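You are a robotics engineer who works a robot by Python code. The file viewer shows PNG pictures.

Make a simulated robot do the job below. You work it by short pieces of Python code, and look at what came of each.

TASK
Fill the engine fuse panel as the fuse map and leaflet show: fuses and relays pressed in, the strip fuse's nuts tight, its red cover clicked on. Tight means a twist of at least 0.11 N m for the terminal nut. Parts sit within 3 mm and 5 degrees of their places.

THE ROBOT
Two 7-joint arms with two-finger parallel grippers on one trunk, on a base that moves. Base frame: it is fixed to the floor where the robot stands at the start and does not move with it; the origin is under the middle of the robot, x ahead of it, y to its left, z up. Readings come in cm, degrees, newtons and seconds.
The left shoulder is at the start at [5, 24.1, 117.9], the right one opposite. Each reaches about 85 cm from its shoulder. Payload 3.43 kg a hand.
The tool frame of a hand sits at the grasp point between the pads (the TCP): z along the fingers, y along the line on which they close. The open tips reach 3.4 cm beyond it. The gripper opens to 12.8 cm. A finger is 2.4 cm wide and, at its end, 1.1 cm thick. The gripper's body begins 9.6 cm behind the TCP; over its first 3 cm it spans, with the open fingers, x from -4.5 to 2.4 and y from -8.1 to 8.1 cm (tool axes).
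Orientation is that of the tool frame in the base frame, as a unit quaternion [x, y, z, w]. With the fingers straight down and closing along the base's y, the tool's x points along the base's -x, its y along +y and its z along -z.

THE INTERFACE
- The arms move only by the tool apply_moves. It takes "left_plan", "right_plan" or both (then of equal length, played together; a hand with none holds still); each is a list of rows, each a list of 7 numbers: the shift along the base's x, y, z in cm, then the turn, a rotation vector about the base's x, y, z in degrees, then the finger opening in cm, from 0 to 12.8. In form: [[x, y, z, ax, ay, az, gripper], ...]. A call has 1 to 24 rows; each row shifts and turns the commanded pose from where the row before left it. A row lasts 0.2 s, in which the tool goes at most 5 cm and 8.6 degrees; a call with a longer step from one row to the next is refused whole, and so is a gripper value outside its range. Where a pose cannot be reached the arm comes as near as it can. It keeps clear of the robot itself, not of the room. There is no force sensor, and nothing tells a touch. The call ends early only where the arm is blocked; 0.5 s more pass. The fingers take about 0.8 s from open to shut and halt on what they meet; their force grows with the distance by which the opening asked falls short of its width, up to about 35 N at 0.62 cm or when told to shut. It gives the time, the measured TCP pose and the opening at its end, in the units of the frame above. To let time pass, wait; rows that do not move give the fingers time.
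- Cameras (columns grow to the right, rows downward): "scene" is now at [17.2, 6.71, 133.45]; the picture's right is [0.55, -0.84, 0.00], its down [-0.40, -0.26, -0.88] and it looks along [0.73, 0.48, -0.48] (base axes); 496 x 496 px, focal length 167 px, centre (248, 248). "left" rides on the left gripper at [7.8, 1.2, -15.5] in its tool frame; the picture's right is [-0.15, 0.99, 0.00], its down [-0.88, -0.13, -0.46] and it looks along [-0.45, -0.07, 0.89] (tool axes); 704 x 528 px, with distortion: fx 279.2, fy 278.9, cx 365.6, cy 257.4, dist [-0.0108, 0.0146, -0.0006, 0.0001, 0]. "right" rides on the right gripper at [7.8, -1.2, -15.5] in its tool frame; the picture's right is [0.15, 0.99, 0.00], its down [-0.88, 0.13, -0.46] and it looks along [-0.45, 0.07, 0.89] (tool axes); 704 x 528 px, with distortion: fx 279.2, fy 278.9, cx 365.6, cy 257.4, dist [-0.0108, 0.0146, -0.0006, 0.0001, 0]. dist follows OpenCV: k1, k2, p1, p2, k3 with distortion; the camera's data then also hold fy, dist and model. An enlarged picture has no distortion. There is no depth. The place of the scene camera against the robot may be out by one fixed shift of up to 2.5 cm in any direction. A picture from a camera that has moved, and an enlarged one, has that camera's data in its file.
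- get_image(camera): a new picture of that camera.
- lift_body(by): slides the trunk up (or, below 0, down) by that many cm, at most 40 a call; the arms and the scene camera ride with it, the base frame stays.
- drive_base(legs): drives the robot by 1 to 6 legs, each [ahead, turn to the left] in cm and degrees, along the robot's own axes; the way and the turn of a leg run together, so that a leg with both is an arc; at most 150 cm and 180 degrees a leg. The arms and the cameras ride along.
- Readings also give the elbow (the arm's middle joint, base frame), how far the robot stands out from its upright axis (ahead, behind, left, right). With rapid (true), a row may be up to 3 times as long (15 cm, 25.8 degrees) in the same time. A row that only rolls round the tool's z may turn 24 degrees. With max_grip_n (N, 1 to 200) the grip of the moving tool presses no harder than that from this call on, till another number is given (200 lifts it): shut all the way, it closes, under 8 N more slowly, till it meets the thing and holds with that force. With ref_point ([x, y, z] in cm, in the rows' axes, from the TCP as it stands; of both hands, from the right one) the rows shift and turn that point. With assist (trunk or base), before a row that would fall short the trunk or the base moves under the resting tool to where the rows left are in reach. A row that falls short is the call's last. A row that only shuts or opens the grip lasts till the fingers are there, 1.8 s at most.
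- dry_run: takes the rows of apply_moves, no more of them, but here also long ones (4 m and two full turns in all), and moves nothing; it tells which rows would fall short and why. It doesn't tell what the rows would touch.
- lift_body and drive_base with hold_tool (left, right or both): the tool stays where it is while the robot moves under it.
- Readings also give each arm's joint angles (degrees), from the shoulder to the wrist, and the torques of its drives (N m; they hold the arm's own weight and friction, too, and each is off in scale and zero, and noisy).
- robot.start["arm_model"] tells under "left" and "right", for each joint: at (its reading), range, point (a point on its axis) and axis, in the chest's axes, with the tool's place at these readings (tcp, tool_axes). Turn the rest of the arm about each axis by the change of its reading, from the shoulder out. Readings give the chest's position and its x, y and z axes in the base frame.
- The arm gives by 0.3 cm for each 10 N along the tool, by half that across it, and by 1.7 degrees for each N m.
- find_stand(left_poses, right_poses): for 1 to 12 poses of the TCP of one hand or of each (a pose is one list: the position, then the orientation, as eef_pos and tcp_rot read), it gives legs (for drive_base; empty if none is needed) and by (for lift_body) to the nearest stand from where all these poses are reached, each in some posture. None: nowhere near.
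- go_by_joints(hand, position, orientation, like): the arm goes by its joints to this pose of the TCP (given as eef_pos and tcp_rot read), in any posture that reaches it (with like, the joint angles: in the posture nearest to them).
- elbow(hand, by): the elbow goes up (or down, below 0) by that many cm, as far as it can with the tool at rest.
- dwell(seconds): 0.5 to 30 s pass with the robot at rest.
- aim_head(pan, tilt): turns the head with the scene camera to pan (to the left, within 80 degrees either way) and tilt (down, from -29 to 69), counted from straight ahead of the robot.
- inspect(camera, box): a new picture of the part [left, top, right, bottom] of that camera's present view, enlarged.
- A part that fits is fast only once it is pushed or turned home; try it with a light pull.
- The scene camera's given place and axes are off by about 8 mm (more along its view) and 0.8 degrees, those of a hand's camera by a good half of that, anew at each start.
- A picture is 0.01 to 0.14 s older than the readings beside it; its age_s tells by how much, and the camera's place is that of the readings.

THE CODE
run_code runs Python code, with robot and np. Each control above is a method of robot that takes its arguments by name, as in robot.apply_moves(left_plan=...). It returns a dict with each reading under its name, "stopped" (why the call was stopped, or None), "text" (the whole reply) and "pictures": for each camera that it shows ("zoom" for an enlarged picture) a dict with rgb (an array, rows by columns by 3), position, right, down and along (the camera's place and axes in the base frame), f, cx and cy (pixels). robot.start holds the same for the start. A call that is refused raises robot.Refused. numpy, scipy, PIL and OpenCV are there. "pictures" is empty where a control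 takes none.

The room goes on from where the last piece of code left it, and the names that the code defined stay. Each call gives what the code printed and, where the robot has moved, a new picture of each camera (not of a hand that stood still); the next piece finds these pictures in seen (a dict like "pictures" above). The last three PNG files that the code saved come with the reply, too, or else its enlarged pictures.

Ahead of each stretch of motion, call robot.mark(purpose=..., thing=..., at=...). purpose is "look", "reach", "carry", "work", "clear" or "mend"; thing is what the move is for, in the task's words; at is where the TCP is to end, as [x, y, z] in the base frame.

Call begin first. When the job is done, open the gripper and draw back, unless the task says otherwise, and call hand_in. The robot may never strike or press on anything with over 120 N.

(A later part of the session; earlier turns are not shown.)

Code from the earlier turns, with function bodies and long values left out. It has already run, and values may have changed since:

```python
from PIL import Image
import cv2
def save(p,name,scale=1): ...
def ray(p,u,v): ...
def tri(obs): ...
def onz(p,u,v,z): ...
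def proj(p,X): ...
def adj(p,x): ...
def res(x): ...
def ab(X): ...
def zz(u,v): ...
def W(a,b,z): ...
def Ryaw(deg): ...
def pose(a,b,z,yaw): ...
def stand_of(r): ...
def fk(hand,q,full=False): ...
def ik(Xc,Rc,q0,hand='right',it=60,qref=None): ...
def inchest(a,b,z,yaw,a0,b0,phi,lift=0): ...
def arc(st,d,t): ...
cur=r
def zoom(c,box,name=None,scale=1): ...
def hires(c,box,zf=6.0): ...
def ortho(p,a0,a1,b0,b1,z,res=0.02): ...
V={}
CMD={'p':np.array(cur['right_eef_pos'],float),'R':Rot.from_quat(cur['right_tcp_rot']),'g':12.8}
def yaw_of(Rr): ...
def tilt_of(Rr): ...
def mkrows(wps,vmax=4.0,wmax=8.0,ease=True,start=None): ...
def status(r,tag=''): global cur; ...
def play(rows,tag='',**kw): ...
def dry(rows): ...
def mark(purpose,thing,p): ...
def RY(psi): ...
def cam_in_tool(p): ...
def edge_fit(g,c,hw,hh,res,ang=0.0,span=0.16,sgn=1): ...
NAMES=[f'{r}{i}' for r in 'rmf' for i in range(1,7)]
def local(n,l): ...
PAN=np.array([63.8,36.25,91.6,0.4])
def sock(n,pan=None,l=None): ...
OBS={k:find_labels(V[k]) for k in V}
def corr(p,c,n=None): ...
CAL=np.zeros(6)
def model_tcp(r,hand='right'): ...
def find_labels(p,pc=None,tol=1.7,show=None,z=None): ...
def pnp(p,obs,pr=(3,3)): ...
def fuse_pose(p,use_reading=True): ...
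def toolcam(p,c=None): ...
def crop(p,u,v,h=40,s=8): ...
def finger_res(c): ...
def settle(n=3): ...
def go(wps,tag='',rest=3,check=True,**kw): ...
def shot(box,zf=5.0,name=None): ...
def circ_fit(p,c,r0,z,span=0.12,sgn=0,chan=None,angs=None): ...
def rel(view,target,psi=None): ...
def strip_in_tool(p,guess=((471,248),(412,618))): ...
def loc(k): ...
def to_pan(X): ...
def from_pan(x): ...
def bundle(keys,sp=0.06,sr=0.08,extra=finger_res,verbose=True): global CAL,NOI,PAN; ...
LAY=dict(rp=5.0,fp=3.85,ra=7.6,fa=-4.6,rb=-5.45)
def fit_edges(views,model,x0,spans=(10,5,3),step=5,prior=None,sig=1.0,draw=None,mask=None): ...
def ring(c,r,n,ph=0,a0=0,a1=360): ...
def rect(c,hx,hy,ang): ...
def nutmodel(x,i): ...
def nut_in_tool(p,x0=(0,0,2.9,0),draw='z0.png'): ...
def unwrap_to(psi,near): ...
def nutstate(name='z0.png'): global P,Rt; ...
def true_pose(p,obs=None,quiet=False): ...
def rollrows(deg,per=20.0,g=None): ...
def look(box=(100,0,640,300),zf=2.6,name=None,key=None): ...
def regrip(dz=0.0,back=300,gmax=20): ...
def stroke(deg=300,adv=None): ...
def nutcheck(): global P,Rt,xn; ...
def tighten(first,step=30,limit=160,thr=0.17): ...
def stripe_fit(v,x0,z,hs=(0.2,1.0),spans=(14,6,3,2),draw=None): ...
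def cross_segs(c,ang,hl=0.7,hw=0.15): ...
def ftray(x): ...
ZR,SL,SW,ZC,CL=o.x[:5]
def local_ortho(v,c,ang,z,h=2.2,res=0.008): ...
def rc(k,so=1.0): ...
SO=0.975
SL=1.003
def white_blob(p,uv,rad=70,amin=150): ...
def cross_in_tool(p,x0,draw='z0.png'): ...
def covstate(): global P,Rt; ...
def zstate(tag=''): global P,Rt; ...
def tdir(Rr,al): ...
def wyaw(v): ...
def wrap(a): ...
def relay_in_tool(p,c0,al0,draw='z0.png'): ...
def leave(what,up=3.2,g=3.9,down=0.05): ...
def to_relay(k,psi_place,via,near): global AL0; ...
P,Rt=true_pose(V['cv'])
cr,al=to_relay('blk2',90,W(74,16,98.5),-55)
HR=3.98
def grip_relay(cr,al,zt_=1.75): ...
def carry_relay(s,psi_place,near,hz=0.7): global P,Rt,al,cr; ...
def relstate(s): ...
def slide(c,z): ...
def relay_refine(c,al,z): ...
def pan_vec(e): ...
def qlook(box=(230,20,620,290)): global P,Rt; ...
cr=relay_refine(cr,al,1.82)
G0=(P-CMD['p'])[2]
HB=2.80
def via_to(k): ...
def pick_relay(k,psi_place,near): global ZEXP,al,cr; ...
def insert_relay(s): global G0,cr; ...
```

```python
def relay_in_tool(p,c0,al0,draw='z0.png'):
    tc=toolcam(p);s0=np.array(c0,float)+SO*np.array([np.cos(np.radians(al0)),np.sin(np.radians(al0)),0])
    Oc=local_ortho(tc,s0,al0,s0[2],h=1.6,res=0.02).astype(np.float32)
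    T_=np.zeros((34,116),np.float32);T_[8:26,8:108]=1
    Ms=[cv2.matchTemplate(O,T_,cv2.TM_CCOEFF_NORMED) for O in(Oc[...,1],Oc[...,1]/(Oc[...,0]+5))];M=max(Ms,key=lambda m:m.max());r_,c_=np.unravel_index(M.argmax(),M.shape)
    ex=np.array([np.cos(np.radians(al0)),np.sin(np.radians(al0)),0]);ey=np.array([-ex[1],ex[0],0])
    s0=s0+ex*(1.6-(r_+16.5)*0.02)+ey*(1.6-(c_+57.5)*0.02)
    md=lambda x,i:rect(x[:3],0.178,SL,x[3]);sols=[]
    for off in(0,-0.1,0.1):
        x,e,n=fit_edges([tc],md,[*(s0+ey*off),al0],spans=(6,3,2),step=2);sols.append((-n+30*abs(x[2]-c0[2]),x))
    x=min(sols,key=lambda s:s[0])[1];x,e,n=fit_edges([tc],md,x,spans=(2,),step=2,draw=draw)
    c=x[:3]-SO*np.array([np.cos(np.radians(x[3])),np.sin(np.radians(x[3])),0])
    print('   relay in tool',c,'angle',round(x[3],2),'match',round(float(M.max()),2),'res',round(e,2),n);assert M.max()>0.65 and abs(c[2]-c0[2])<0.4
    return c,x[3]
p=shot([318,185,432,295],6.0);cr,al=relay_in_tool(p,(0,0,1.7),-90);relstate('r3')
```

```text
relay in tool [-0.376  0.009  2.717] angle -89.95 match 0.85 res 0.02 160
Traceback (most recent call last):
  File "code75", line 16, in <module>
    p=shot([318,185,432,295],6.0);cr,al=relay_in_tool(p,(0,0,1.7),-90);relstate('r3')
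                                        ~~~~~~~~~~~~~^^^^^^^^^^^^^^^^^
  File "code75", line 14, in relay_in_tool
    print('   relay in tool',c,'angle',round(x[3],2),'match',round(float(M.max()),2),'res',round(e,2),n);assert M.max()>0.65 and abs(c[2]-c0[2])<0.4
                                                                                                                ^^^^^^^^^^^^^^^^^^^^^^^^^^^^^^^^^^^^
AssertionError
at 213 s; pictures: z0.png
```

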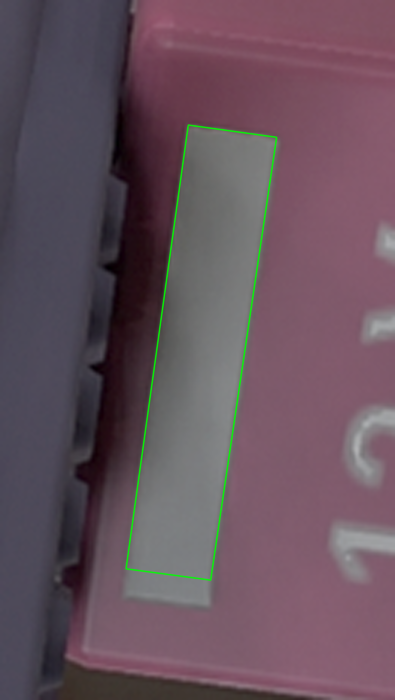

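```python
_rit=relay_in_tool
def relay_in_tool(p,c0,al0,draw='z0.png'):
    q=dict(p);im=p['rgb'].astype(np.float32);u,v=proj(toolcam(p),np.array(c0,float))[0].astype(int)
    pat=im[max(v-130,0):v+130,max(u-110,0):u+110].reshape(-1,3);lo=np.percentile(pat,3,axis=0);hi=np.percentile(pat,99,axis=0)
    q['rgb']=np.clip((im-lo)/np.maximum(hi-lo,35)*230+10,0,255).astype(np.uint8)
    return _rit(q,c0,al0,draw)
cr,al=relay_in_tool(p,(0,0,1.7),-90);relstate('r3')
```

```text
relay in tool [-0.37   0.008  2.7  ] angle -89.94 match 0.77 res 0.01 160
Traceback (most recent call last):
  File "code76", line 8, in <module>
    cr,al=relay_in_tool(p,(0,0,1.7),-90);relstate('r3')
          ~~~~~~~~~~~~~^^^^^^^^^^^^^^^^^
  File "code76", line 7, in relay_in_tool
    return _rit(q,c0,al0,draw)
  File "code75", line 14, in relay_in_tool
    print('   relay in tool',c,'angle',round(x[3],2),'match',round(float(M.max()),2),'res',round(e,2),n);assert M.max()>0.65 and abs(c[2]-c0[2])<0.4
                                                                                                                ^^^^^^^^^^^^^^^^^^^^^^^^^^^^^^^^^^^^
AssertionError
at 213 s; pictures: z0.png
```

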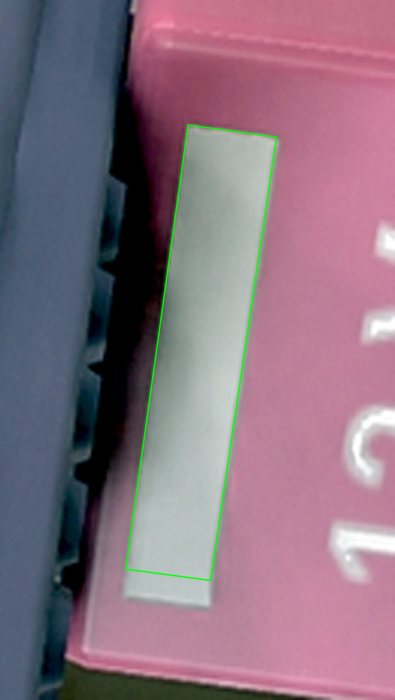

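```python
def _rit(p,c0,al0,draw='z0.png'):
    tc=toolcam(p);s0=np.array(c0,float)+SO*np.array([np.cos(np.radians(al0)),np.sin(np.radians(al0)),0])
    Oc=local_ortho(tc,s0,al0,s0[2],h=1.6,res=0.02).astype(np.float32)
    T_=np.zeros((34,116),np.float32);T_[8:26,8:108]=1
    Ms=[cv2.matchTemplate(O,T_,cv2.TM_CCOEFF_NORMED) for O in(Oc[...,1],Oc[...,1]/(Oc[...,0]+5))];M=max(Ms,key=lambda m:m.max());r_,c_=np.unravel_index(M.argmax(),M.shape)
    ex=np.array([np.cos(np.radians(al0)),np.sin(np.radians(al0)),0]);ey=np.array([-ex[1],ex[0],0])
    s0=s0+ex*(1.6-(r_+16.5)*0.02)+ey*(1.6-(c_+57.5)*0.02)
    md=lambda x,i:rect(x[:3],x[4],SL,x[3]);sols=[]
    for off in(0,-0.1,0.1):
        x,e,n=fit_edges([tc],md,[*(s0+ey*off),al0,0.178],spans=(6,3,2),step=2);sols.append((-n+30*abs(x[2]-c0[2]),x))
    x=min(sols,key=lambda s:s[0])[1];x,e,n=fit_edges([tc],md,x,spans=(2,),step=2,draw=draw)
    c=x[:3]-SO*np.array([np.cos(np.radians(x[3])),np.sin(np.radians(x[3])),0])
    print('   relay in tool',c,'angle',round(x[3],2),'hw',round(x[4],3),'match',round(float(M.max()),2),n);assert M.max()>0.65 and abs(c[2]-c0[2])<0.4
    return c,x[3]
cr,al=relay_in_tool(p,(0,0,1.7),-90);relstate('r3')
```

```text
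relay in tool [ 0.069 -0.017  1.607] angle -89.98 hw 0.167 match 0.77 182
   ==> r3 pins off [-0.107 -0.002  0.773] top z 4.753 yaw -0.02 give -0.12
at 213 s; pictures: z0.png
```

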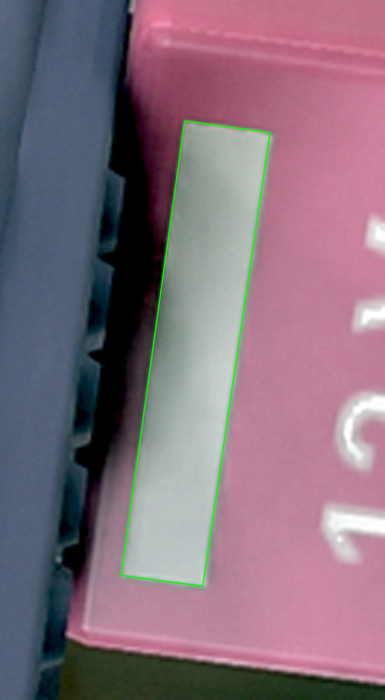

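```python
ZEXP=1.6;insert_relay('r3')
```

```text
==> r3 pins off [-0.107 -0.014  0.8  ] top z 4.78 yaw -0.02 give -0.12
insert r3 t=214.4 abz=[71.956 45.61  95.76 ] yaw=90.17 tilt=[ 0.23  -0.112] w=2.68 err=[-0.264 -0.095  0.182] rerr=[-0.113 -0.23   0.304] stop=None
    q [82.2, 43.6, -77.7, 88.9, 84.0, -96.8, 12.4] tau [12.03, 0.27, 4.23, -0.22, 0.07, 0.2, -0.01] elbow [ 76.659  16.084 116.   ] chest z 118.7
   vision: 7 sockets rms 0.04px tcp(pan)=[7.556 9.633 5.163] yaw=89.99 tilt=[ 0.155 -0.01 ] true-cmd=[-0.151  0.018  0.084]
   ==> r3 pins off [-0.011  0.    -0.397] top z 3.583 yaw -0.03 give 0.084
press r3 t=215.7 abz=[72.08  45.648 94.84 ] yaw=90.17 tilt=[ 0.23  -0.112] w=2.68 err=[-0.14  -0.057  0.642] rerr=[-0.113 -0.23   0.304] stop=None
    q [81.3, 43.6, -77.8, 88.7, 83.4, -96.0, 12.2] tau [8.53, -0.39, 1.38, -0.17, -0.06, 0.56, -0.02] elbow [ 76.415  16.409 115.57 ] chest z 118.68
   vision: 6 sockets rms 0.04px tcp(pan)=[7.559 9.633 4.349] yaw=89.96 tilt=[0.189 0.005] true-cmd=[-0.148  0.018  0.649]
   ==> r3 pins off [-0.006  0.002 -1.211] top z 2.769 yaw -0.06 give 0.649
light pull t=216.8 abz=[72.092 45.655 94.84 ] yaw=90.17 tilt=[ 0.14  -0.182] w=2.68 err=[-0.128 -0.05  -0.207] rerr=[-0.182 -0.139  0.304] stop=None
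    q [81.3, 43.7, -77.7, 88.9, 83.4, -96.2, 12.4] tau [14.69, 0.76, 5.86, -0.13, -0.03, -0.17, -0.08] elbow [ 76.415  16.409 115.57 ] chest z 118.69
   vision: 6 sockets rms 0.04px tcp(pan)=[7.567 9.64  4.347] yaw=89.97 tilt=[ 0.107 -0.076] true-cmd=[-0.14   0.025 -0.202]
   ==> r3 pins off [-0.006  0.001 -1.213] top z 2.767 yaw -0.04 give -0.202
at 217 s; pictures: scene, right, z1.png
```

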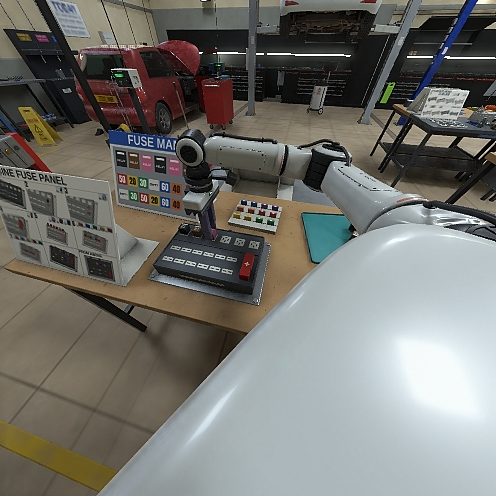

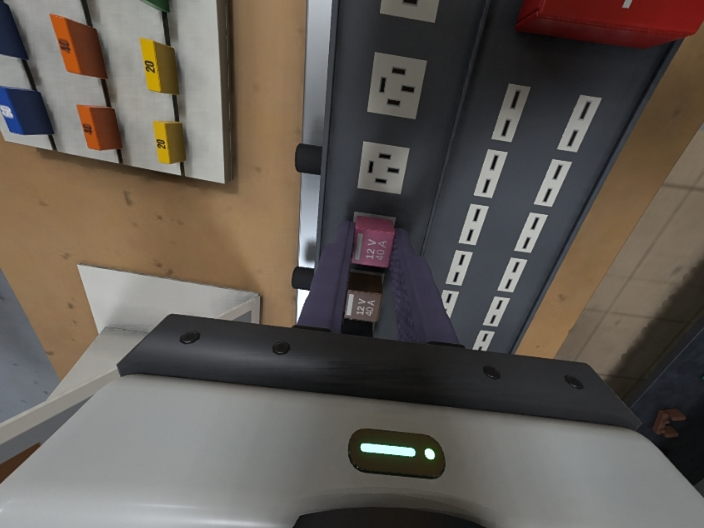

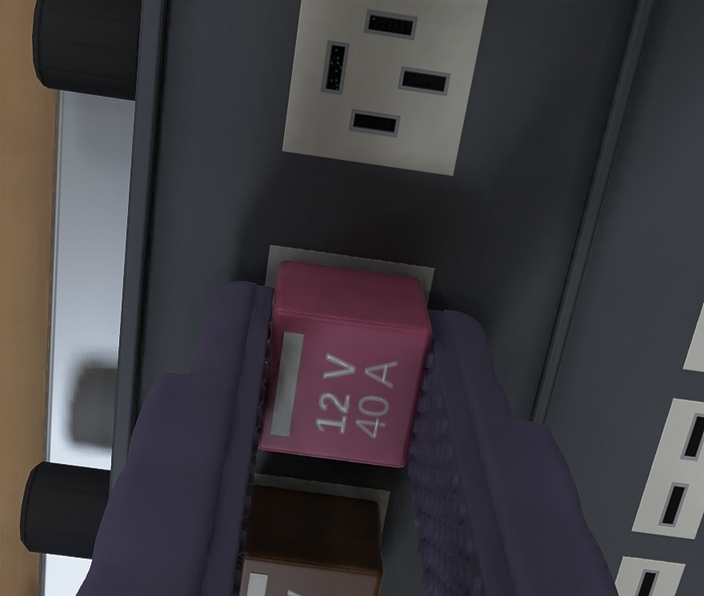

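```python
V['rk0']=shot([0,0,250,200],4.0);true_pose(V['rk0'],obs=None) if False else None
def pick_relay(k,psi_place,near):
    global cr,al,ZEXP
    cr,al=to_relay(k,psi_place,via_to(k),near)
    zread=cur['right_eef_pos'][2]-ZR;z=0.6*cr[2]+0.4*zread;cr=relay_refine(cr,al,z)
    grip_relay(cr,al);ZEXP=0.5*1.72+0.5*(cur['right_eef_pos'][2]-ZR)
leave('relay',up=3.0,g=3.8)
pick_relay('blk1',90,-109);carry_relay('r4',90,109);insert_relay('r4')
```

```text
release t=218.5 abz=[72.204 45.646 97.9  ] yaw=90.07 tilt=[0. 0.] w=3.77 err=[-0.016 -0.059 -0.147] rerr=[0.    0.    0.212] stop=None
    q [84.0, 43.4, -76.0, 88.6, 85.2, -99.8, 12.4] tau [14.34, 0.08, 5.5, -0.54, 0.02, -0.17, -0.11] elbow [ 76.609  16.512 116.62 ] chest z 118.7
hover blk1 t=222.5 abz=[94.187 -5.601 93.78 ] yaw=-18.29 tilt=[0.033 0.11 ] w=3.92 err=[ 0.097 -0.157 -0.064] rerr=[ 0.11  -0.033  0.515] stop=None
    q [75.9, 113.7, -84.0, 82.6, 96.6, -83.7, 45.5] tau [0.56, 3.21, 5.37, -1.06, -0.11, -0.04, -0.01] elbow [ 66.783 -17.481 120.1  ] chest z 117.58
   relay in tool [0.148 0.089 4.323] angle -89.6 hw 0.177 match 0.91 168
at relay t=223.5 abz=[93.907 -5.369 91.06 ] yaw=-18.87 tilt=[0.286 0.152] w=3.92 err=[-0.088 -0.053 -0.166] rerr=[ 0.151 -0.287  0.339] stop=None
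    q [75.5, 113.1, -88.4, 82.9, 97.2, -78.9, 46.2] tau [0.36, 3.22, 5.2, -1.4, 0.11, -0.02, -0.05] elbow [ 66.987 -17.568 119.87 ] chest z 117.58
close t=224.5 abz=[93.905 -5.379 91.05 ] yaw=-18.87 tilt=[0.286 0.152] w=2.65 err=[-0.091 -0.063 -0.176] rerr=[ 0.151 -0.287  0.339] stop=None
    q [75.5, 113.1, -88.5, 82.9, 97.2, -78.9, 46.2] tau [0.27, 3.55, 5.26, -1.96, -0.03, -0.06, -0.03] elbow [ 66.987 -17.568 119.87 ] chest z 117.58
over r4 t=229.4 abz=[72.178 40.668 96.9  ] yaw=90.17 tilt=[0.042 0.321] w=2.65 err=[ 0.048 -0.022 -0.078] rerr=[ 0.321 -0.043  0.323] stop=None
    q [78.8, 52.2, -70.5, 100.2, 85.1, -101.2, 14.4] tau [12.9, 1.4, 5.27, 0.17, -0.06, -0.05, -0.01] elbow [ 77.574  11.441 114.59 ] chest z 117.83
   vision: 9 sockets rms 0.02px tcp(pan)=[7.565 4.582 6.411] yaw=90.04 tilt=[-0.129  0.309] true-cmd=[-0.035 -0.018 -0.069]
   relay in tool [-0.029 -0.015  1.738] angle -89.61 hw 0.173 match 0.8 182
   ==> r4 pins off [-0.032  0.093  0.694] top z 4.674 yaw -0.35 give -0.069
   ==> r4 pins off [-0.031  0.077  0.727] top z 4.707 yaw -0.35 give -0.069
insert r4 t=230.8 abz=[72.073 40.625 95.83 ] yaw=90.49 tilt=[ 0.231 -0.111] w=2.65 err=[-0.089  0.011  0.18 ] rerr=[-0.112 -0.23   0.295] stop=None
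    q [77.8, 52.0, -71.1, 100.2, 84.0, -100.5, 14.2] tau [10.26, -0.55, 4.25, 0.21, 0.35, 0.59, 0.0] elbow [ 77.681  11.609 114.19 ] chest z 117.84
   vision: 4 sockets rms 0.02px tcp(pan)=[7.556 4.525 5.329] yaw=90.31 tilt=[ 0.154 -0.118] true-cmd=[-0.075  0.002  0.176]
   ==> r4 pins off [-0.012 -0.023 -0.355] top z 3.625 yaw -0.07 give 0.176
press r4 t=232.0 abz=[72.203 40.569 95.15 ] yaw=90.65 tilt=[0.091 0.07 ] w=2.65 err=[ 0.041 -0.045  0.88 ] rerr=[ 0.07  -0.091  0.456] stop=None
    q [76.7, 52.2, -71.2, 100.1, 83.4, -99.4, 13.7] tau [6.25, -0.01, 0.94, 0.11, -0.02, 0.64, 0.06] elbow [ 77.409  11.559 113.83 ] chest z 117.94
   vision: 4 sockets rms 0.03px tcp(pan)=[7.574 4.503 4.565] yaw=90.38 tilt=[0.053 0.073] true-cmd=[-0.057 -0.021  0.792]
   ==> r4 pins off [-0.004 -0.026 -1.119] top z 2.861 yaw -0.01 give 0.792
light pull t=233.1 abz=[72.203 40.569 95.15 ] yaw=90.49 tilt=[0. 0.] w=2.65 err=[ 0.041 -0.045 -0.061] rerr=[0.    0.    0.295] stop=None
    q [77.2, 52.4, -72.0, 100.4, 83.6, -99.0, 14.0] tau [11.78, 0.38, 5.34, 0.61, 0.59, -0.15, 0.01] elbow [ 77.502  11.523 114.31 ] chest z 118.01
   vision: 4 sockets rms 0.03px tcp(pan)=[7.579 4.505 4.562] yaw=90.35 tilt=[0.   0.02] true-cmd=[-0.053 -0.018 -0.152]
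   ==> r4 pins off [-0.005 -0.029 -1.122] top z 2.858 yaw -0.03 give -0.152
at 233 s; pictures: scene, right, z0.png, z1.png
```

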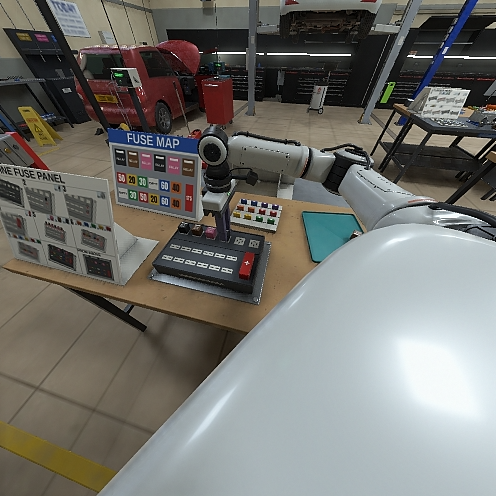

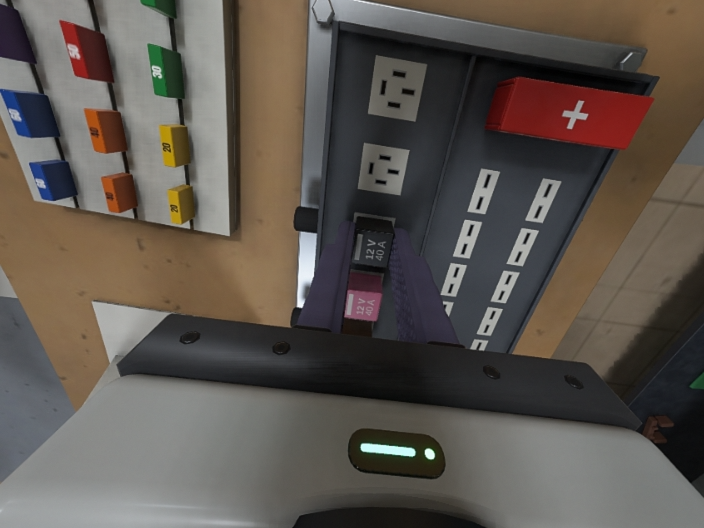

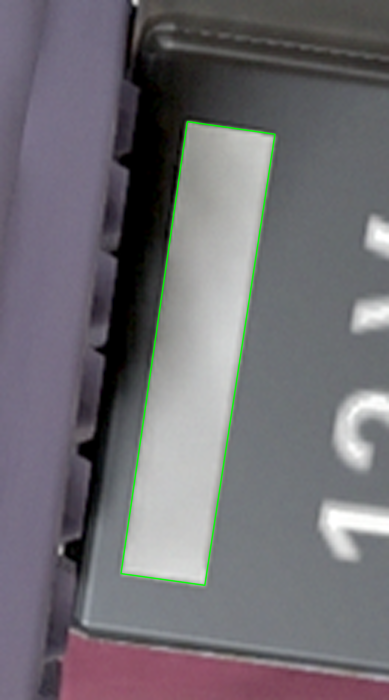

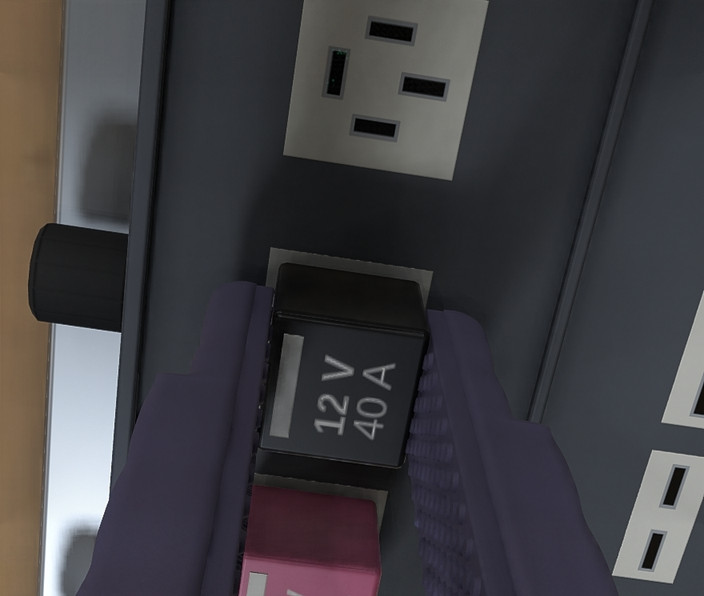

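```python
def find_labels(p,pc=None,tol=0.8,names=None):
    pc=pc or corr(p,CAL);res=0.02;out={};Hh,Ww=p['rgb'].shape[:2];z=PAN[2]
    for nm in names or NAMES:
        X=sock(nm);hh=1.6 if nm[0]=='r' else 0.7
        U=proj(pc,np.array([X+W(sa*(hh+.2),sb*1.8,0) for sa in(-1,1) for sb in(-1,1)]))
        if U.min()<3 or U[:,0].max()>Ww-3 or U[:,1].max()>Hh-3: continue
        a,b,_=ab(X);a1,b1=a+hh+0.7,b+2.3
        g=ortho(pc,a-hh-0.7,a1,b-2.3,b1,z,res).astype(np.float32).min(2)
        T_=np.zeros((int(2*hh/res)+20,180),np.float32);T_[10:-10,10:-10]=1
        M=cv2.matchTemplate(g,T_,cv2.TM_CCOEFF_NORMED);r_,c_=np.unravel_index(M.argmax(),M.shape)
        if M.max()<0.45: continue
        c=np.array([c_+T_.shape[1]/2-.5,r_+T_.shape[0]/2-.5]);hw,h2=1.6,hh
        for _ in range(2): c,hw,h2,qq=edge_fit(g,c,hw,h2,res,span=0.12)
        if qq<0.012 and abs(hw-1.6)<0.035 and abs(h2-hh)<0.03: out[nm]=proj(pc,W(a1-c[1]*res,b1-c[0]*res,z))[0]
    return out
def qlook(box=(230,20,640,330)):
    global P,Rt
    P,Rt=look(box=box,zf=2.6)
p=shot([0,0,680,330],4.0);P,Rt=true_pose(p);V['rk1']=p;print(list(p['obs']))
x,e,n=fit_edges([p['cam']],lambda x,i:cross_segs([x[0],x[1],PAN[2]+2.8],x[2],x[3],x[4]),[*from_pan([-2.42,-5.44,2.8])[:2],15.4,0.7,0.154],spans=(6,3,2),step=3);print('cover cross if z=2.8',to_pan(np.array([x[0],x[1],PAN[2]+2.8])),x[2]-15.2-PAN[3],x[3:])
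leave('relay',up=3.0,g=3.8)
pick_relay('pnk1',90,-18);carry_relay('r5',90,18);insert_relay('r5')
```

```text
vision: 8 sockets rms 0.03px tcp(pan)=[7.579 4.507 4.571] yaw=90.34 tilt=[0.022 0.035] true-cmd=[-0.053 -0.016 -0.142]
['r5', 'r6', 'm4', 'm5', 'm6', 'f4', 'f5', 'f6']
cover cross if z=2.8 [-2.406 -5.443  2.8  ] 0.281343639784545 [0.703 0.154]
release t=234.7 abz=[71.948 40.7   98.13 ] yaw=90.49 tilt=[0.091 0.07 ] w=3.79 err=[-0.214  0.086 -0.081] rerr=[ 0.07  -0.091  0.295] stop=None
    q [80.1, 51.8, -70.1, 100.1, 85.9, -102.9, 14.5] tau [12.17, 0.36, 4.86, -0.45, 0.01, -0.12, -0.02] elbow [ 77.575  12.094 115.32 ] chest z 118.02
hover pnk1 t=238.2 abz=[78.012 -0.636 93.77 ] yaw=72.21 tilt=[-0.055  0.101] w=3.88 err=[-0.128 -0.105 -0.074] rerr=[0.101 0.055 0.085] stop=None
    q [77.3, 132.3, -86.8, 124.9, 93.6, -80.0, -21.5] tau [-2.57, 1.98, 4.71, -0.61, -0.06, -0.15, 0.04] elbow [ 57.905 -22.199 122.43 ] chest z 117.99
   relay in tool [-0.002  0.018  4.455] angle -89.62 hw 0.173 match 0.95 165
at relay t=239.2 abz=[77.793 -0.452 91.1  ] yaw=72.21 tilt=[-0.055  0.101] w=3.88 err=[-0.33   0.076 -0.05 ] rerr=[0.101 0.054 0.465] stop=None
    q [76.9, 131.6, -91.1, 124.8, 91.1, -76.1, -21.0] tau [-2.69, 2.73, 4.32, -0.75, -0.13, -0.05, -0.01] elbow [ 58.508 -22.155 121.99 ] chest z 117.65
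close t=240.3 abz=[78.022 -0.525 91.07 ] yaw=72.21 tilt=[-0.055  0.101] w=2.69 err=[-0.101  0.004 -0.08 ] rerr=[0.101 0.054 0.465] stop=None
    q [76.9, 131.5, -91.0, 124.6, 91.2, -76.1, -21.0] tau [-2.38, 2.27, 4.89, -0.95, -0.06, -0.1, 0.02] elbow [ 58.508 -22.155 121.99 ] chest z 117.65
over r5 t=244.4 abz=[72.018 35.769 96.86 ] yaw=90.08 tilt=[-0.252 -0.048] w=2.69 err=[-0.129  0.079 -0.118] rerr=[-0.048  0.252  0.232] stop=None
    q [73.8, 60.3, -64.8, 109.7, 86.3, -102.9, 15.4] tau [11.49, 1.89, 5.23, -0.36, 0.0, -0.12, 0.02] elbow [ 77.788   7.197 114.1  ] chest z 117.97
   vision: 4 sockets rms 0.01px tcp(pan)=[ 7.469 -0.365  6.433] yaw=89.90 tilt=[-0.244  0.015] true-cmd=[-0.131  0.034 -0.047]
   relay in tool [-0.049 -0.018  1.962] angle -90.21 hw 0.167 match 0.77 179
   ==> r5 pins off [-0.138  0.135  0.491] top z 4.471 yaw 0.1 give -0.047
   ==> r5 pins off [-0.135  0.08   0.611] top z 4.591 yaw 0.1 give -0.047
insert r5 t=245.7 abz=[72.226 35.619 95.95 ] yaw=90.08 tilt=[-0.412 -0.027] w=2.69 err=[-0.057  0.009  0.183] rerr=[-0.026  0.412  0.336] stop=None
    q [72.6, 60.6, -65.3, 109.4, 85.4, -101.6, 14.7] tau [9.68, 2.42, 4.34, -0.66, -0.47, 0.21, -0.1] elbow [ 77.785   6.69  113.83 ] chest z 117.98
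   vision: 4 sockets rms 0.04px tcp(pan)=[ 7.62  -0.441  5.417] yaw=89.94 tilt=[-0.364 -0.024] true-cmd=[-0.115  0.039  0.148]
   ==> r5 pins off [ 0.003  0.001 -0.406] top z 3.574 yaw 0.15 give 0.148
press r5 t=247.0 abz=[72.249 35.592 95.07 ] yaw=90.07 tilt=[-0.161  0.021] w=2.69 err=[-0.033 -0.018  0.683] rerr=[0.022 0.161 0.336] stop=None
    q [71.5, 60.6, -65.6, 109.4, 84.4, -100.6, 14.6] tau [5.68, 1.21, 1.12, -0.78, -0.79, 1.03, -0.08] elbow [ 77.93    6.536 113.6  ] chest z 117.89
   vision: 4 sockets rms 0.02px tcp(pan)=[ 7.597 -0.443  4.634] yaw=89.90 tilt=[-0.154 -0.012] true-cmd=[-0.139  0.037  0.745]
   ==> r5 pins off [ 0.001  0.    -1.188] top z 2.791 yaw 0.1 give 0.745
light pull t=248.1 abz=[72.249 35.592 95.07 ] yaw=90.07 tilt=[-0.161  0.021] w=2.69 err=[-0.033 -0.018 -0.189] rerr=[0.022 0.161 0.336] stop=None
    q [72.6, 61.0, -66.9, 109.9, 84.8, -100.0, 14.9] tau [11.44, 2.6, 6.23, -0.45, -0.16, -0.14, -0.04] elbow [ 78.049   6.67  113.7  ] chest z 117.95
   vision: 4 sockets rms 0.02px tcp(pan)=[ 7.599 -0.447  4.637] yaw=89.90 tilt=[-0.175  0.021] true-cmd=[-0.137  0.033 -0.124]
   ==> r5 pins off [ 0.001 -0.001 -1.185] top z 2.795 yaw 0.11 give -0.124
at 248 s; pictures: scene, right, z0.png, z1.png
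```

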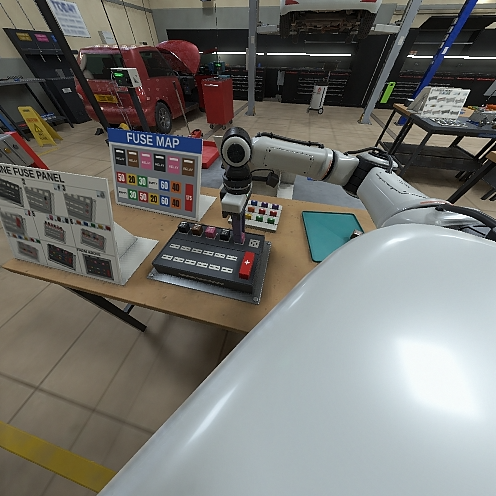

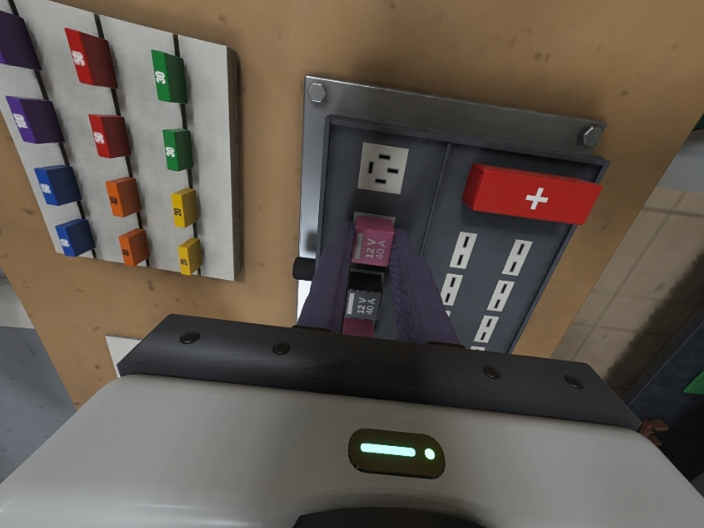

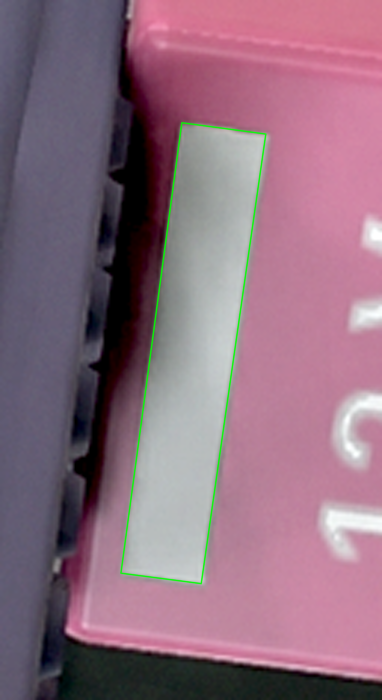

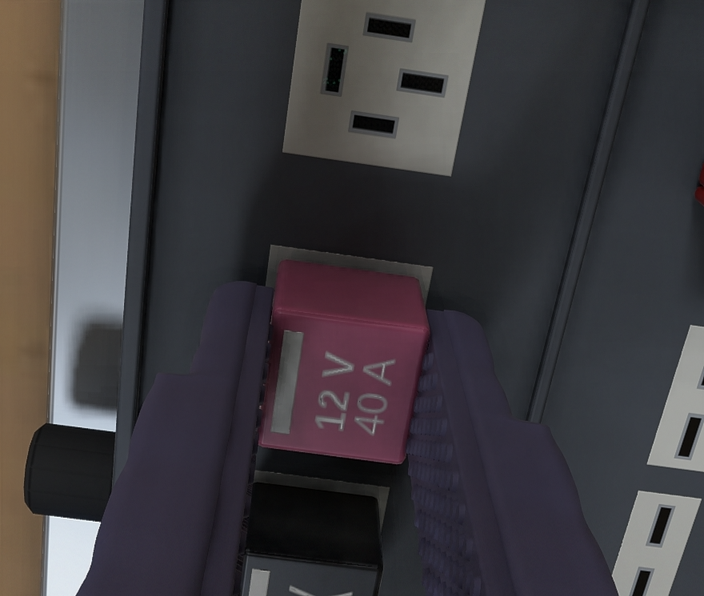

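```python
p=shot([0,0,640,340],4.0);P,Rt=true_pose(p);V['rk2']=p
leave('relay',up=3.0,g=3.8)
pick_relay('brn1',0,66);carry_relay('r6',0,-156);insert_relay('r6')
```

```text
vision: 4 sockets rms 0.03px tcp(pan)=[ 7.597 -0.445  4.64 ] yaw=89.90 tilt=[-0.175  0.028] true-cmd=[-0.138  0.035 -0.12 ]
release t=249.7 abz=[71.937 35.739 98.22 ] yaw=90.07 tilt=[-0.23   0.112] w=3.8 err=[-0.346  0.129 -0.039] rerr=[0.113 0.23  0.336] stop=None
    q [75.6, 60.3, -64.9, 109.4, 87.4, -103.9, 15.4] tau [11.54, 1.2, 5.21, -0.44, 0.08, -0.16, 0.08] elbow [ 78.058   7.123 114.72 ] chest z 117.96
hover brn1 t=253.2 abz=[87.985 -4.931 93.71 ] yaw=156.08 tilt=[ 0.216 -0.077] w=3.87 err=[-0.067  0.015 -0.134] rerr=[-0.077 -0.216  0.36 ] stop=None
    q [72.5, 123.3, -84.5, 99.8, 97.8, -79.2, -121.7] tau [-1.63, 3.49, 5.04, -0.99, -0.14, -0.04, 0.0] elbow [ 62.653 -20.059 122.63 ] chest z 117.74
   relay in tool [-0.012 -0.067  4.475] angle -179.5 hw 0.181 match 0.95 171
at relay t=254.2 abz=[88.037 -4.893 91.01 ] yaw=155.51 tilt=[0.039 0.108] w=3.87 err=[-0.051 -0.008 -0.153] rerr=[ 0.108 -0.039  0.285] stop=None
    q [74.6, 122.0, -90.1, 99.4, 95.9, -75.7, -120.7] tau [-1.67, 3.2, 5.01, -0.68, -0.08, 0.06, -0.02] elbow [ 62.778 -20.207 121.98 ] chest z 117.98
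close t=255.1 abz=[88.    -4.801 91.21 ] yaw=155.51 tilt=[0.039 0.108] w=2.68 err=[-0.088  0.085  0.047] rerr=[ 0.108 -0.039  0.285] stop=None
    q [74.5, 122.1, -89.9, 99.4, 96.0, -75.8, -120.7] tau [-1.11, 3.66, 5.14, -1.21, -0.02, -0.02, -0.04] elbow [ 62.778 -20.207 121.98 ] chest z 117.98
over r6 t=260.3 abz=[72.348 30.156 99.36 ] yaw=0.20 tilt=[-0.182  0.371] w=2.68 err=[-0.016 -0.134 -0.084] rerr=[0.371 0.181 0.358] stop=None
    q [69.5, 69.8, -55.8, 118.1, 90.8, -106.0, 104.4] tau [8.41, 2.91, 5.36, -0.39, -0.07, 0.07, -0.09] elbow [ 77.664   1.438 114.59 ] chest z 117.72
over r6 t=261.7 abz=[72.146 30.636 96.88 ] yaw=0.31 tilt=[-0.015 -0.114] w=2.68 err=[-0.018 -0.055 -0.098] rerr=[-0.114  0.015  0.472] stop=None
    q [66.7, 69.1, -57.4, 118.2, 87.8, -103.3, 104.6] tau [9.56, 2.69, 4.75, -0.44, -0.06, -0.13, 0.07] elbow [ 77.765   2.001 113.57 ] chest z 117.72
   vision: 7 sockets rms 0.04px tcp(pan)=[ 7.499 -5.455  6.406] yaw=0.09 tilt=[-0.004  0.014] true-cmd=[-0.101 -0.056 -0.074]
   relay in tool [ 0.022 -0.015  1.91 ] angle -180.0 hw 0.178 match 0.98 189
   ==> r6 pins off [-0.124 -0.019  0.516] top z 4.496 yaw 0.1 give -0.074
   ==> r6 pins off [-0.16  -0.025  0.587] top z 4.567 yaw 0.1 give -0.074
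insert r6 t=263.0 abz=[72.138 30.721 96.   ] yaw=0.31 tilt=[-0.143 -0.212] w=2.68 err=[-0.185  0.005  0.209] rerr=[-0.212  0.144  0.569] stop=None
    q [65.4, 69.2, -58.0, 117.8, 86.8, -102.0, 103.8] tau [7.64, 3.47, 3.95, -0.66, -0.62, 0.27, -0.06] elbow [ 77.445   1.663 113.81 ] chest z 117.77
   vision: 6 sockets rms 0.03px tcp(pan)=[ 7.646 -5.423  5.409] yaw=0.09 tilt=[-0.15  -0.172] true-cmd=[-0.114 -0.048  0.116]
   ==> r6 pins off [-0.028 -0.011 -0.41 ] top z 3.57 yaw 0.1 give 0.116
press r6 t=264.3 abz=[72.111 30.583 95.12 ] yaw=0.31 tilt=[-0.128 -0.099] w=2.68 err=[-0.213 -0.132  0.709] rerr=[-0.098  0.129  0.569] stop=None
    q [64.4, 69.4, -58.3, 117.8, 85.9, -100.9, 103.6] tau [3.76, 2.28, 0.18, -1.1, -0.8, 0.52, -0.01] elbow [ 77.397   1.79  113.42 ] chest z 117.71
   vision: 5 sockets rms 0.04px tcp(pan)=[ 7.638 -5.428  4.679] yaw=0.10 tilt=[-0.09  -0.089] true-cmd=[-0.122 -0.053  0.766]
   ==> r6 pins off [-0.029 -0.008 -1.14 ] top z 2.84 yaw 0.1 give 0.766
light pull t=265.4 abz=[72.111 30.583 95.12 ] yaw=0.31 tilt=[-0.143 -0.212] w=2.68 err=[-0.213 -0.132 -0.21 ] rerr=[-0.212  0.144  0.569] stop=None
    q [64.5, 69.4, -58.2, 118.0, 86.0, -101.0, 103.8] tau [8.69, 4.14, 5.0, -0.87, -0.73, -0.08, 0.01] elbow [ 77.397   1.79  113.42 ] chest z 117.83
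   vision: 5 sockets rms 0.04px tcp(pan)=[ 7.643 -5.423  4.682] yaw=0.11 tilt=[-0.137 -0.157] true-cmd=[-0.117 -0.048 -0.15 ]
   ==> r6 pins off [-0.03  -0.01  -1.137] top z 2.843 yaw 0.11 give -0.15
at 265 s; pictures: scene, right, z0.png, z1.png
```

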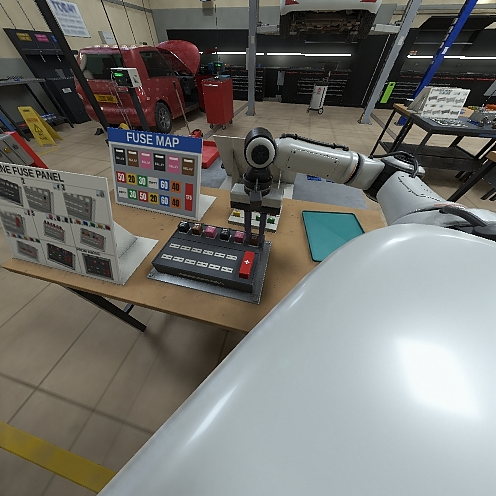

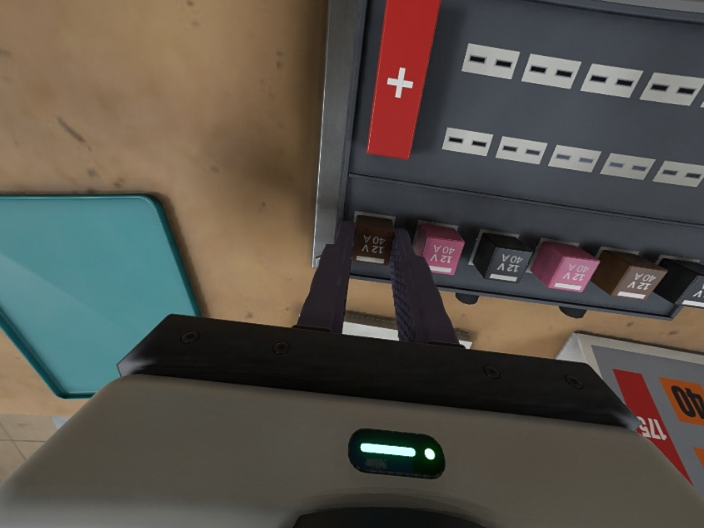

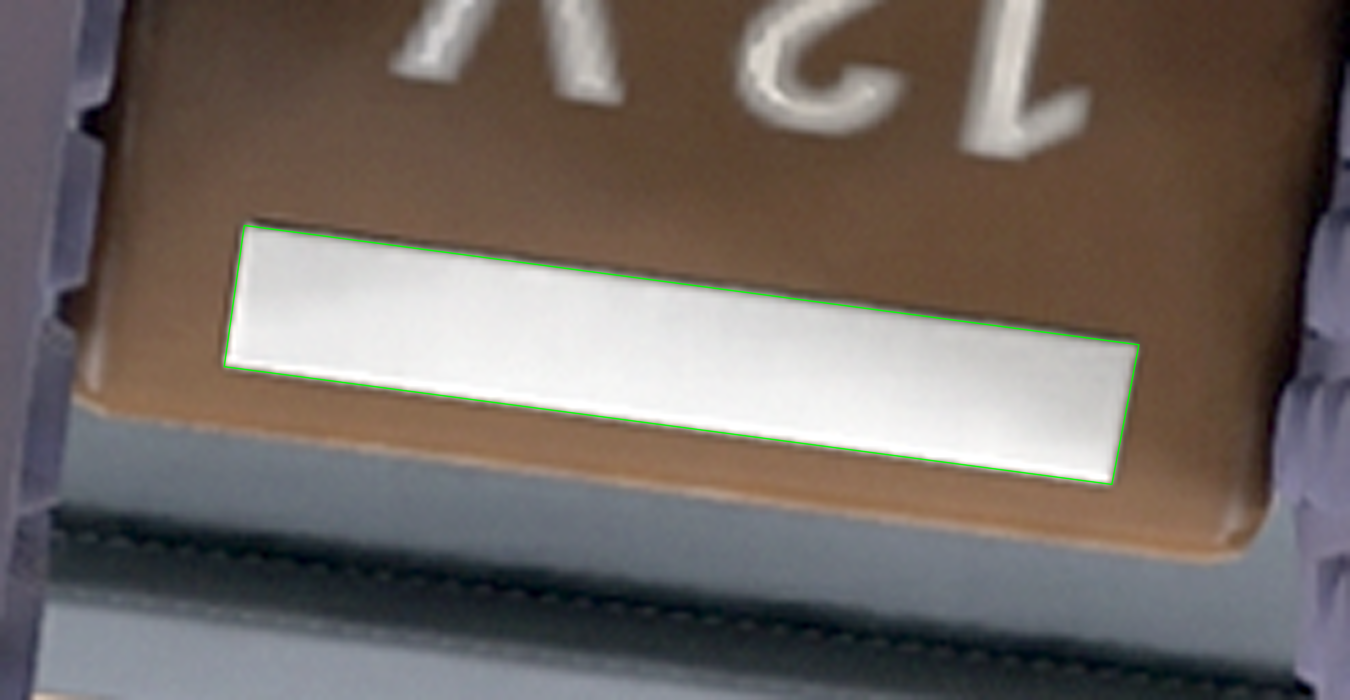

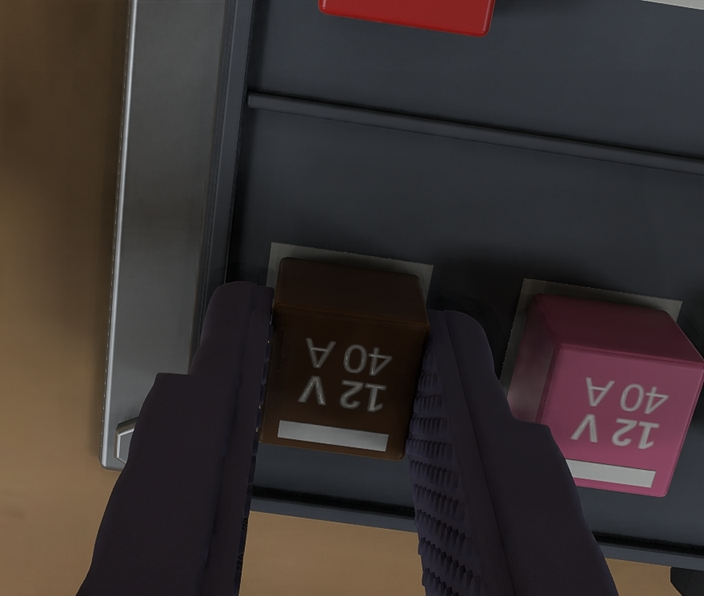

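```python
rk1,rk2=V['rk1']['cam'],V['rk2']['cam']
nn,_,_=pnp(V['v1'],OBS['v1'],pr=(0.3,0.15));v1r=corr(V['v1r'],CAL,nn);v0c=pnp(V['v0'],OBS['v0'],pr=(0.3,0.15))[2]
Image.fromarray(np.vstack([np.hstack([ortho(v,85,101,24,45,88.95,0.025) for v in vv]) for vv in((rk1,rk2),(v1r,v0c))])).save('z0.png')
```

```text
at 265 s; pictures: z0.png
```

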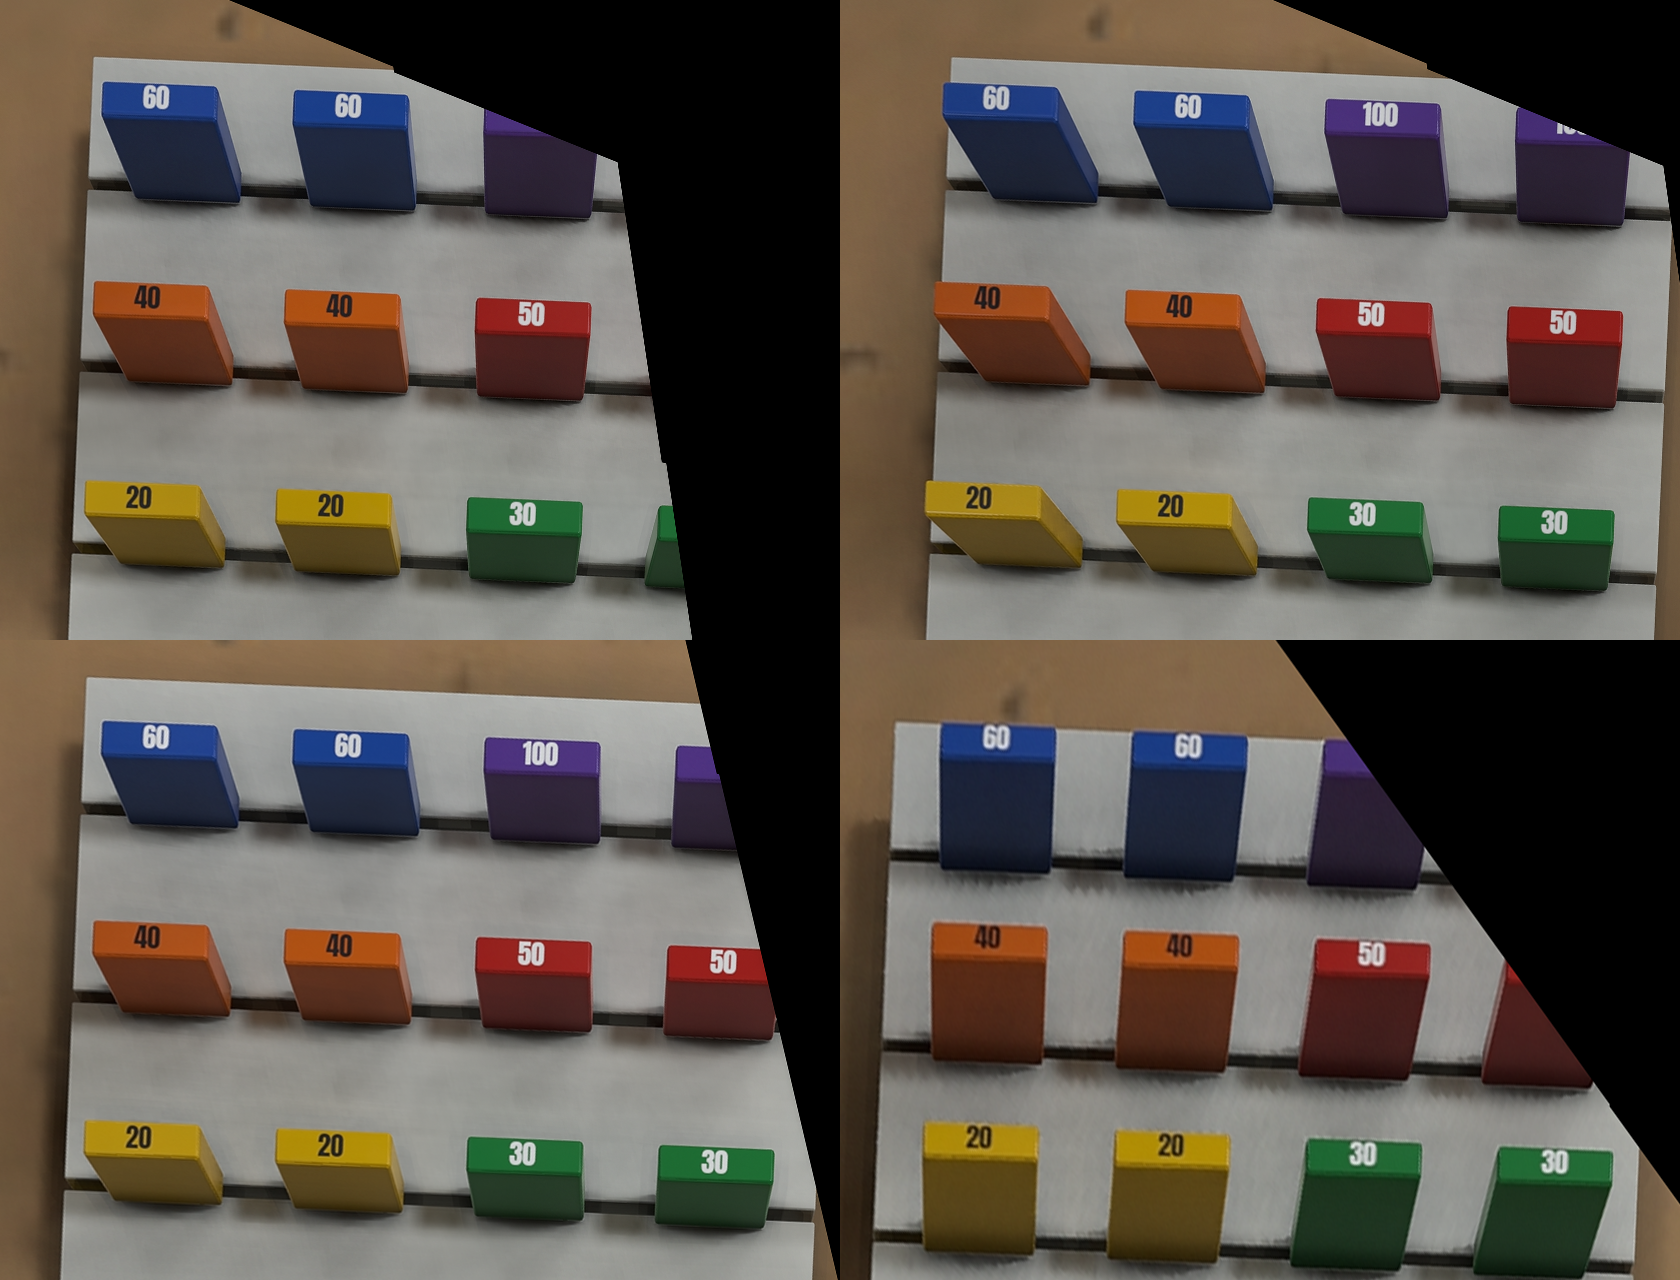

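```python
LM={f's{i}':np.array([*(local(f'r{i}',LAY)+[SO,0]),2.80]) for i in range(1,7)};LM['cx']=np.array([-2.41,-5.443,2.79])
_sock=sock
def sock(n,pan=None,l=None):
    if isinstance(n,str) and n in LM: return _sock(LM[n][:2],pan,l)+[0,0,LM[n][2]]
    return _sock(n,pan,l)
FREE=[n for n in NAMES if n[0]!='r']
def find_marks(p):
    pc=corr(p,CAL);out=find_labels(p,names=FREE);res=0.015;Hh,Ww=p['rgb'].shape[:2]
    for nm in LM:
        X=sock(nm);U=proj(pc,np.array([X+W(sa*.9,sb*1.3,0) for sa in(-1,1) for sb in(-1,1)]))
        if U.min()<3 or U[:,0].max()>Ww-3 or U[:,1].max()>Hh-3: continue
        a,b,z=ab(X);a1,b1=a+1.3,b+1.6
        Oc=ortho(pc,a-1.3,a1,b-1.6,b1,z,res).astype(np.float32);g=Oc[...,1]
        if nm=='cx':
            T_=np.zeros((113,113),np.float32);T_[10:-10,46:67]=1;T_[46:67,10:-10]=1
        else:
            T_=np.zeros((40,150),np.float32);T_[8:-8,8:-8]=1
        M=cv2.matchTemplate(g,T_,cv2.TM_CCOEFF_NORMED);r_,c_=np.unravel_index(M.argmax(),M.shape)
        if M.max()<0.8: continue
        c=np.array([c_+T_.shape[1]/2-.5,r_+T_.shape[0]/2-.5])
        if nm=='cx':
            x,e,n=fit_edges([pc],lambda x,i:cross_segs([x[0],x[1],z],x[2],x[3],x[4]),[*W(a1-c[1]*res,b1-c[0]*res,z)[:2],15.6,0.7,0.154],spans=(3,2),step=2);out[nm]=proj(pc,np.array([x[0],x[1],z]))[0];continue
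        hw,h2=1.0,0.178
        for _ in range(2): c,hw,h2,qq=edge_fit(g,c,hw,h2,res,span=0.08)
        if qq<0.012 and abs(hw-1.0)<0.03 and abs(h2-0.178)<0.025: out[nm]=proj(pc,W(a1-c[1]*res,b1-c[0]*res,z))[0]
    return out
def look(box=(100,0,640,330),zf=2.8,name=None,key=None):
    p=shot(list(box),zf,name)
    if key: V[key]=p
    return true_pose(p,find_marks(p))
p=shot([300,0,700,330],3.5);ob=find_marks(p);lab={k:v for k,v in ob.items() if k not in LM};n_,e_,q_=pnp(p,lab,pr=(0.3,0.15))
for k in ob:
    if k in LM: print(k,to_pan(onz(q_,*ob[k],PAN[2]+LM[k][2]))-LM[k])
true_pose(p,ob);print(list(ob))
RYAW=-2.5;ZF=88.95
def rackpos(i,j):  # column from the left, row from the front
    c,s=np.cos(np.radians(RYAW)),np.sin(np.radians(RYAW));return W(88.5+c*5.0*j+s*4.8*i,41.45+s*5.0*j-c*4.8*i,ZF)
RACK={'yellow':[(0,0),(1,0)],'green':[(2,0),(3,0)],'orange':[(0,1),(1,1)],'red':[(2,1),(3,1)],'blue':[(0,2),(1,2)]}
print({k:[ab(rackpos(*ij)).round(2) for ij in v] for k,v in RACK.items()})
leave('relay',up=3.2,g=3.6)
```

```text
s2 [ 0.016  0.004 -0.   ]
s3 [ 0.001  0.017 -0.   ]
s4 [-0.     0.011 -0.   ]
s6 [ 0.008  0.006 -0.   ]
cx [-0.035 -0.012  0.   ]
   vision: 10 sockets rms 0.08px tcp(pan)=[ 7.645 -5.429  4.678] yaw=0.09 tilt=[-0.181 -0.156] true-cmd=[-0.115 -0.054 -0.155]
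['m3', 'm4', 'm5', 'm6', 'f4', 'f5', 'f6', 's3', 's4', 's6']
{'yellow': [array([88.5 , 41.45, 88.95]), array([88.29, 36.65, 88.95])], 'green': [array([88.08, 31.86, 88.95]), array([87.87, 27.06, 88.95])], 'orange': [array([93.5 , 41.23, 88.95]), array([93.29, 36.44, 88.95])], 'red': [array([93.08, 31.64, 88.95]), array([92.87, 26.85, 88.95])], 'blue': [array([98.49, 41.01, 88.95]), array([98.28, 36.22, 88.95])]}
release t=267.1 abz=[72.269 30.706 98.54 ] yaw=-0.14 tilt=[-0.129 -0.098] w=3.6 err=[-0.055 -0.009  0.01 ] rerr=[-0.098  0.129  0.114] stop=None
    q [68.1, 68.5, -55.8, 117.4, 89.4, -105.9, 105.0] tau [9.38, 2.77, 4.78, -0.14, -0.01, -0.08, -0.04] elbow [ 77.636   2.098 113.8  ] chest z 117.84
at 267 s; pictures: scene, right, 1027_zoom.png, 1028_zoom.png, 1029_zoom.png
```

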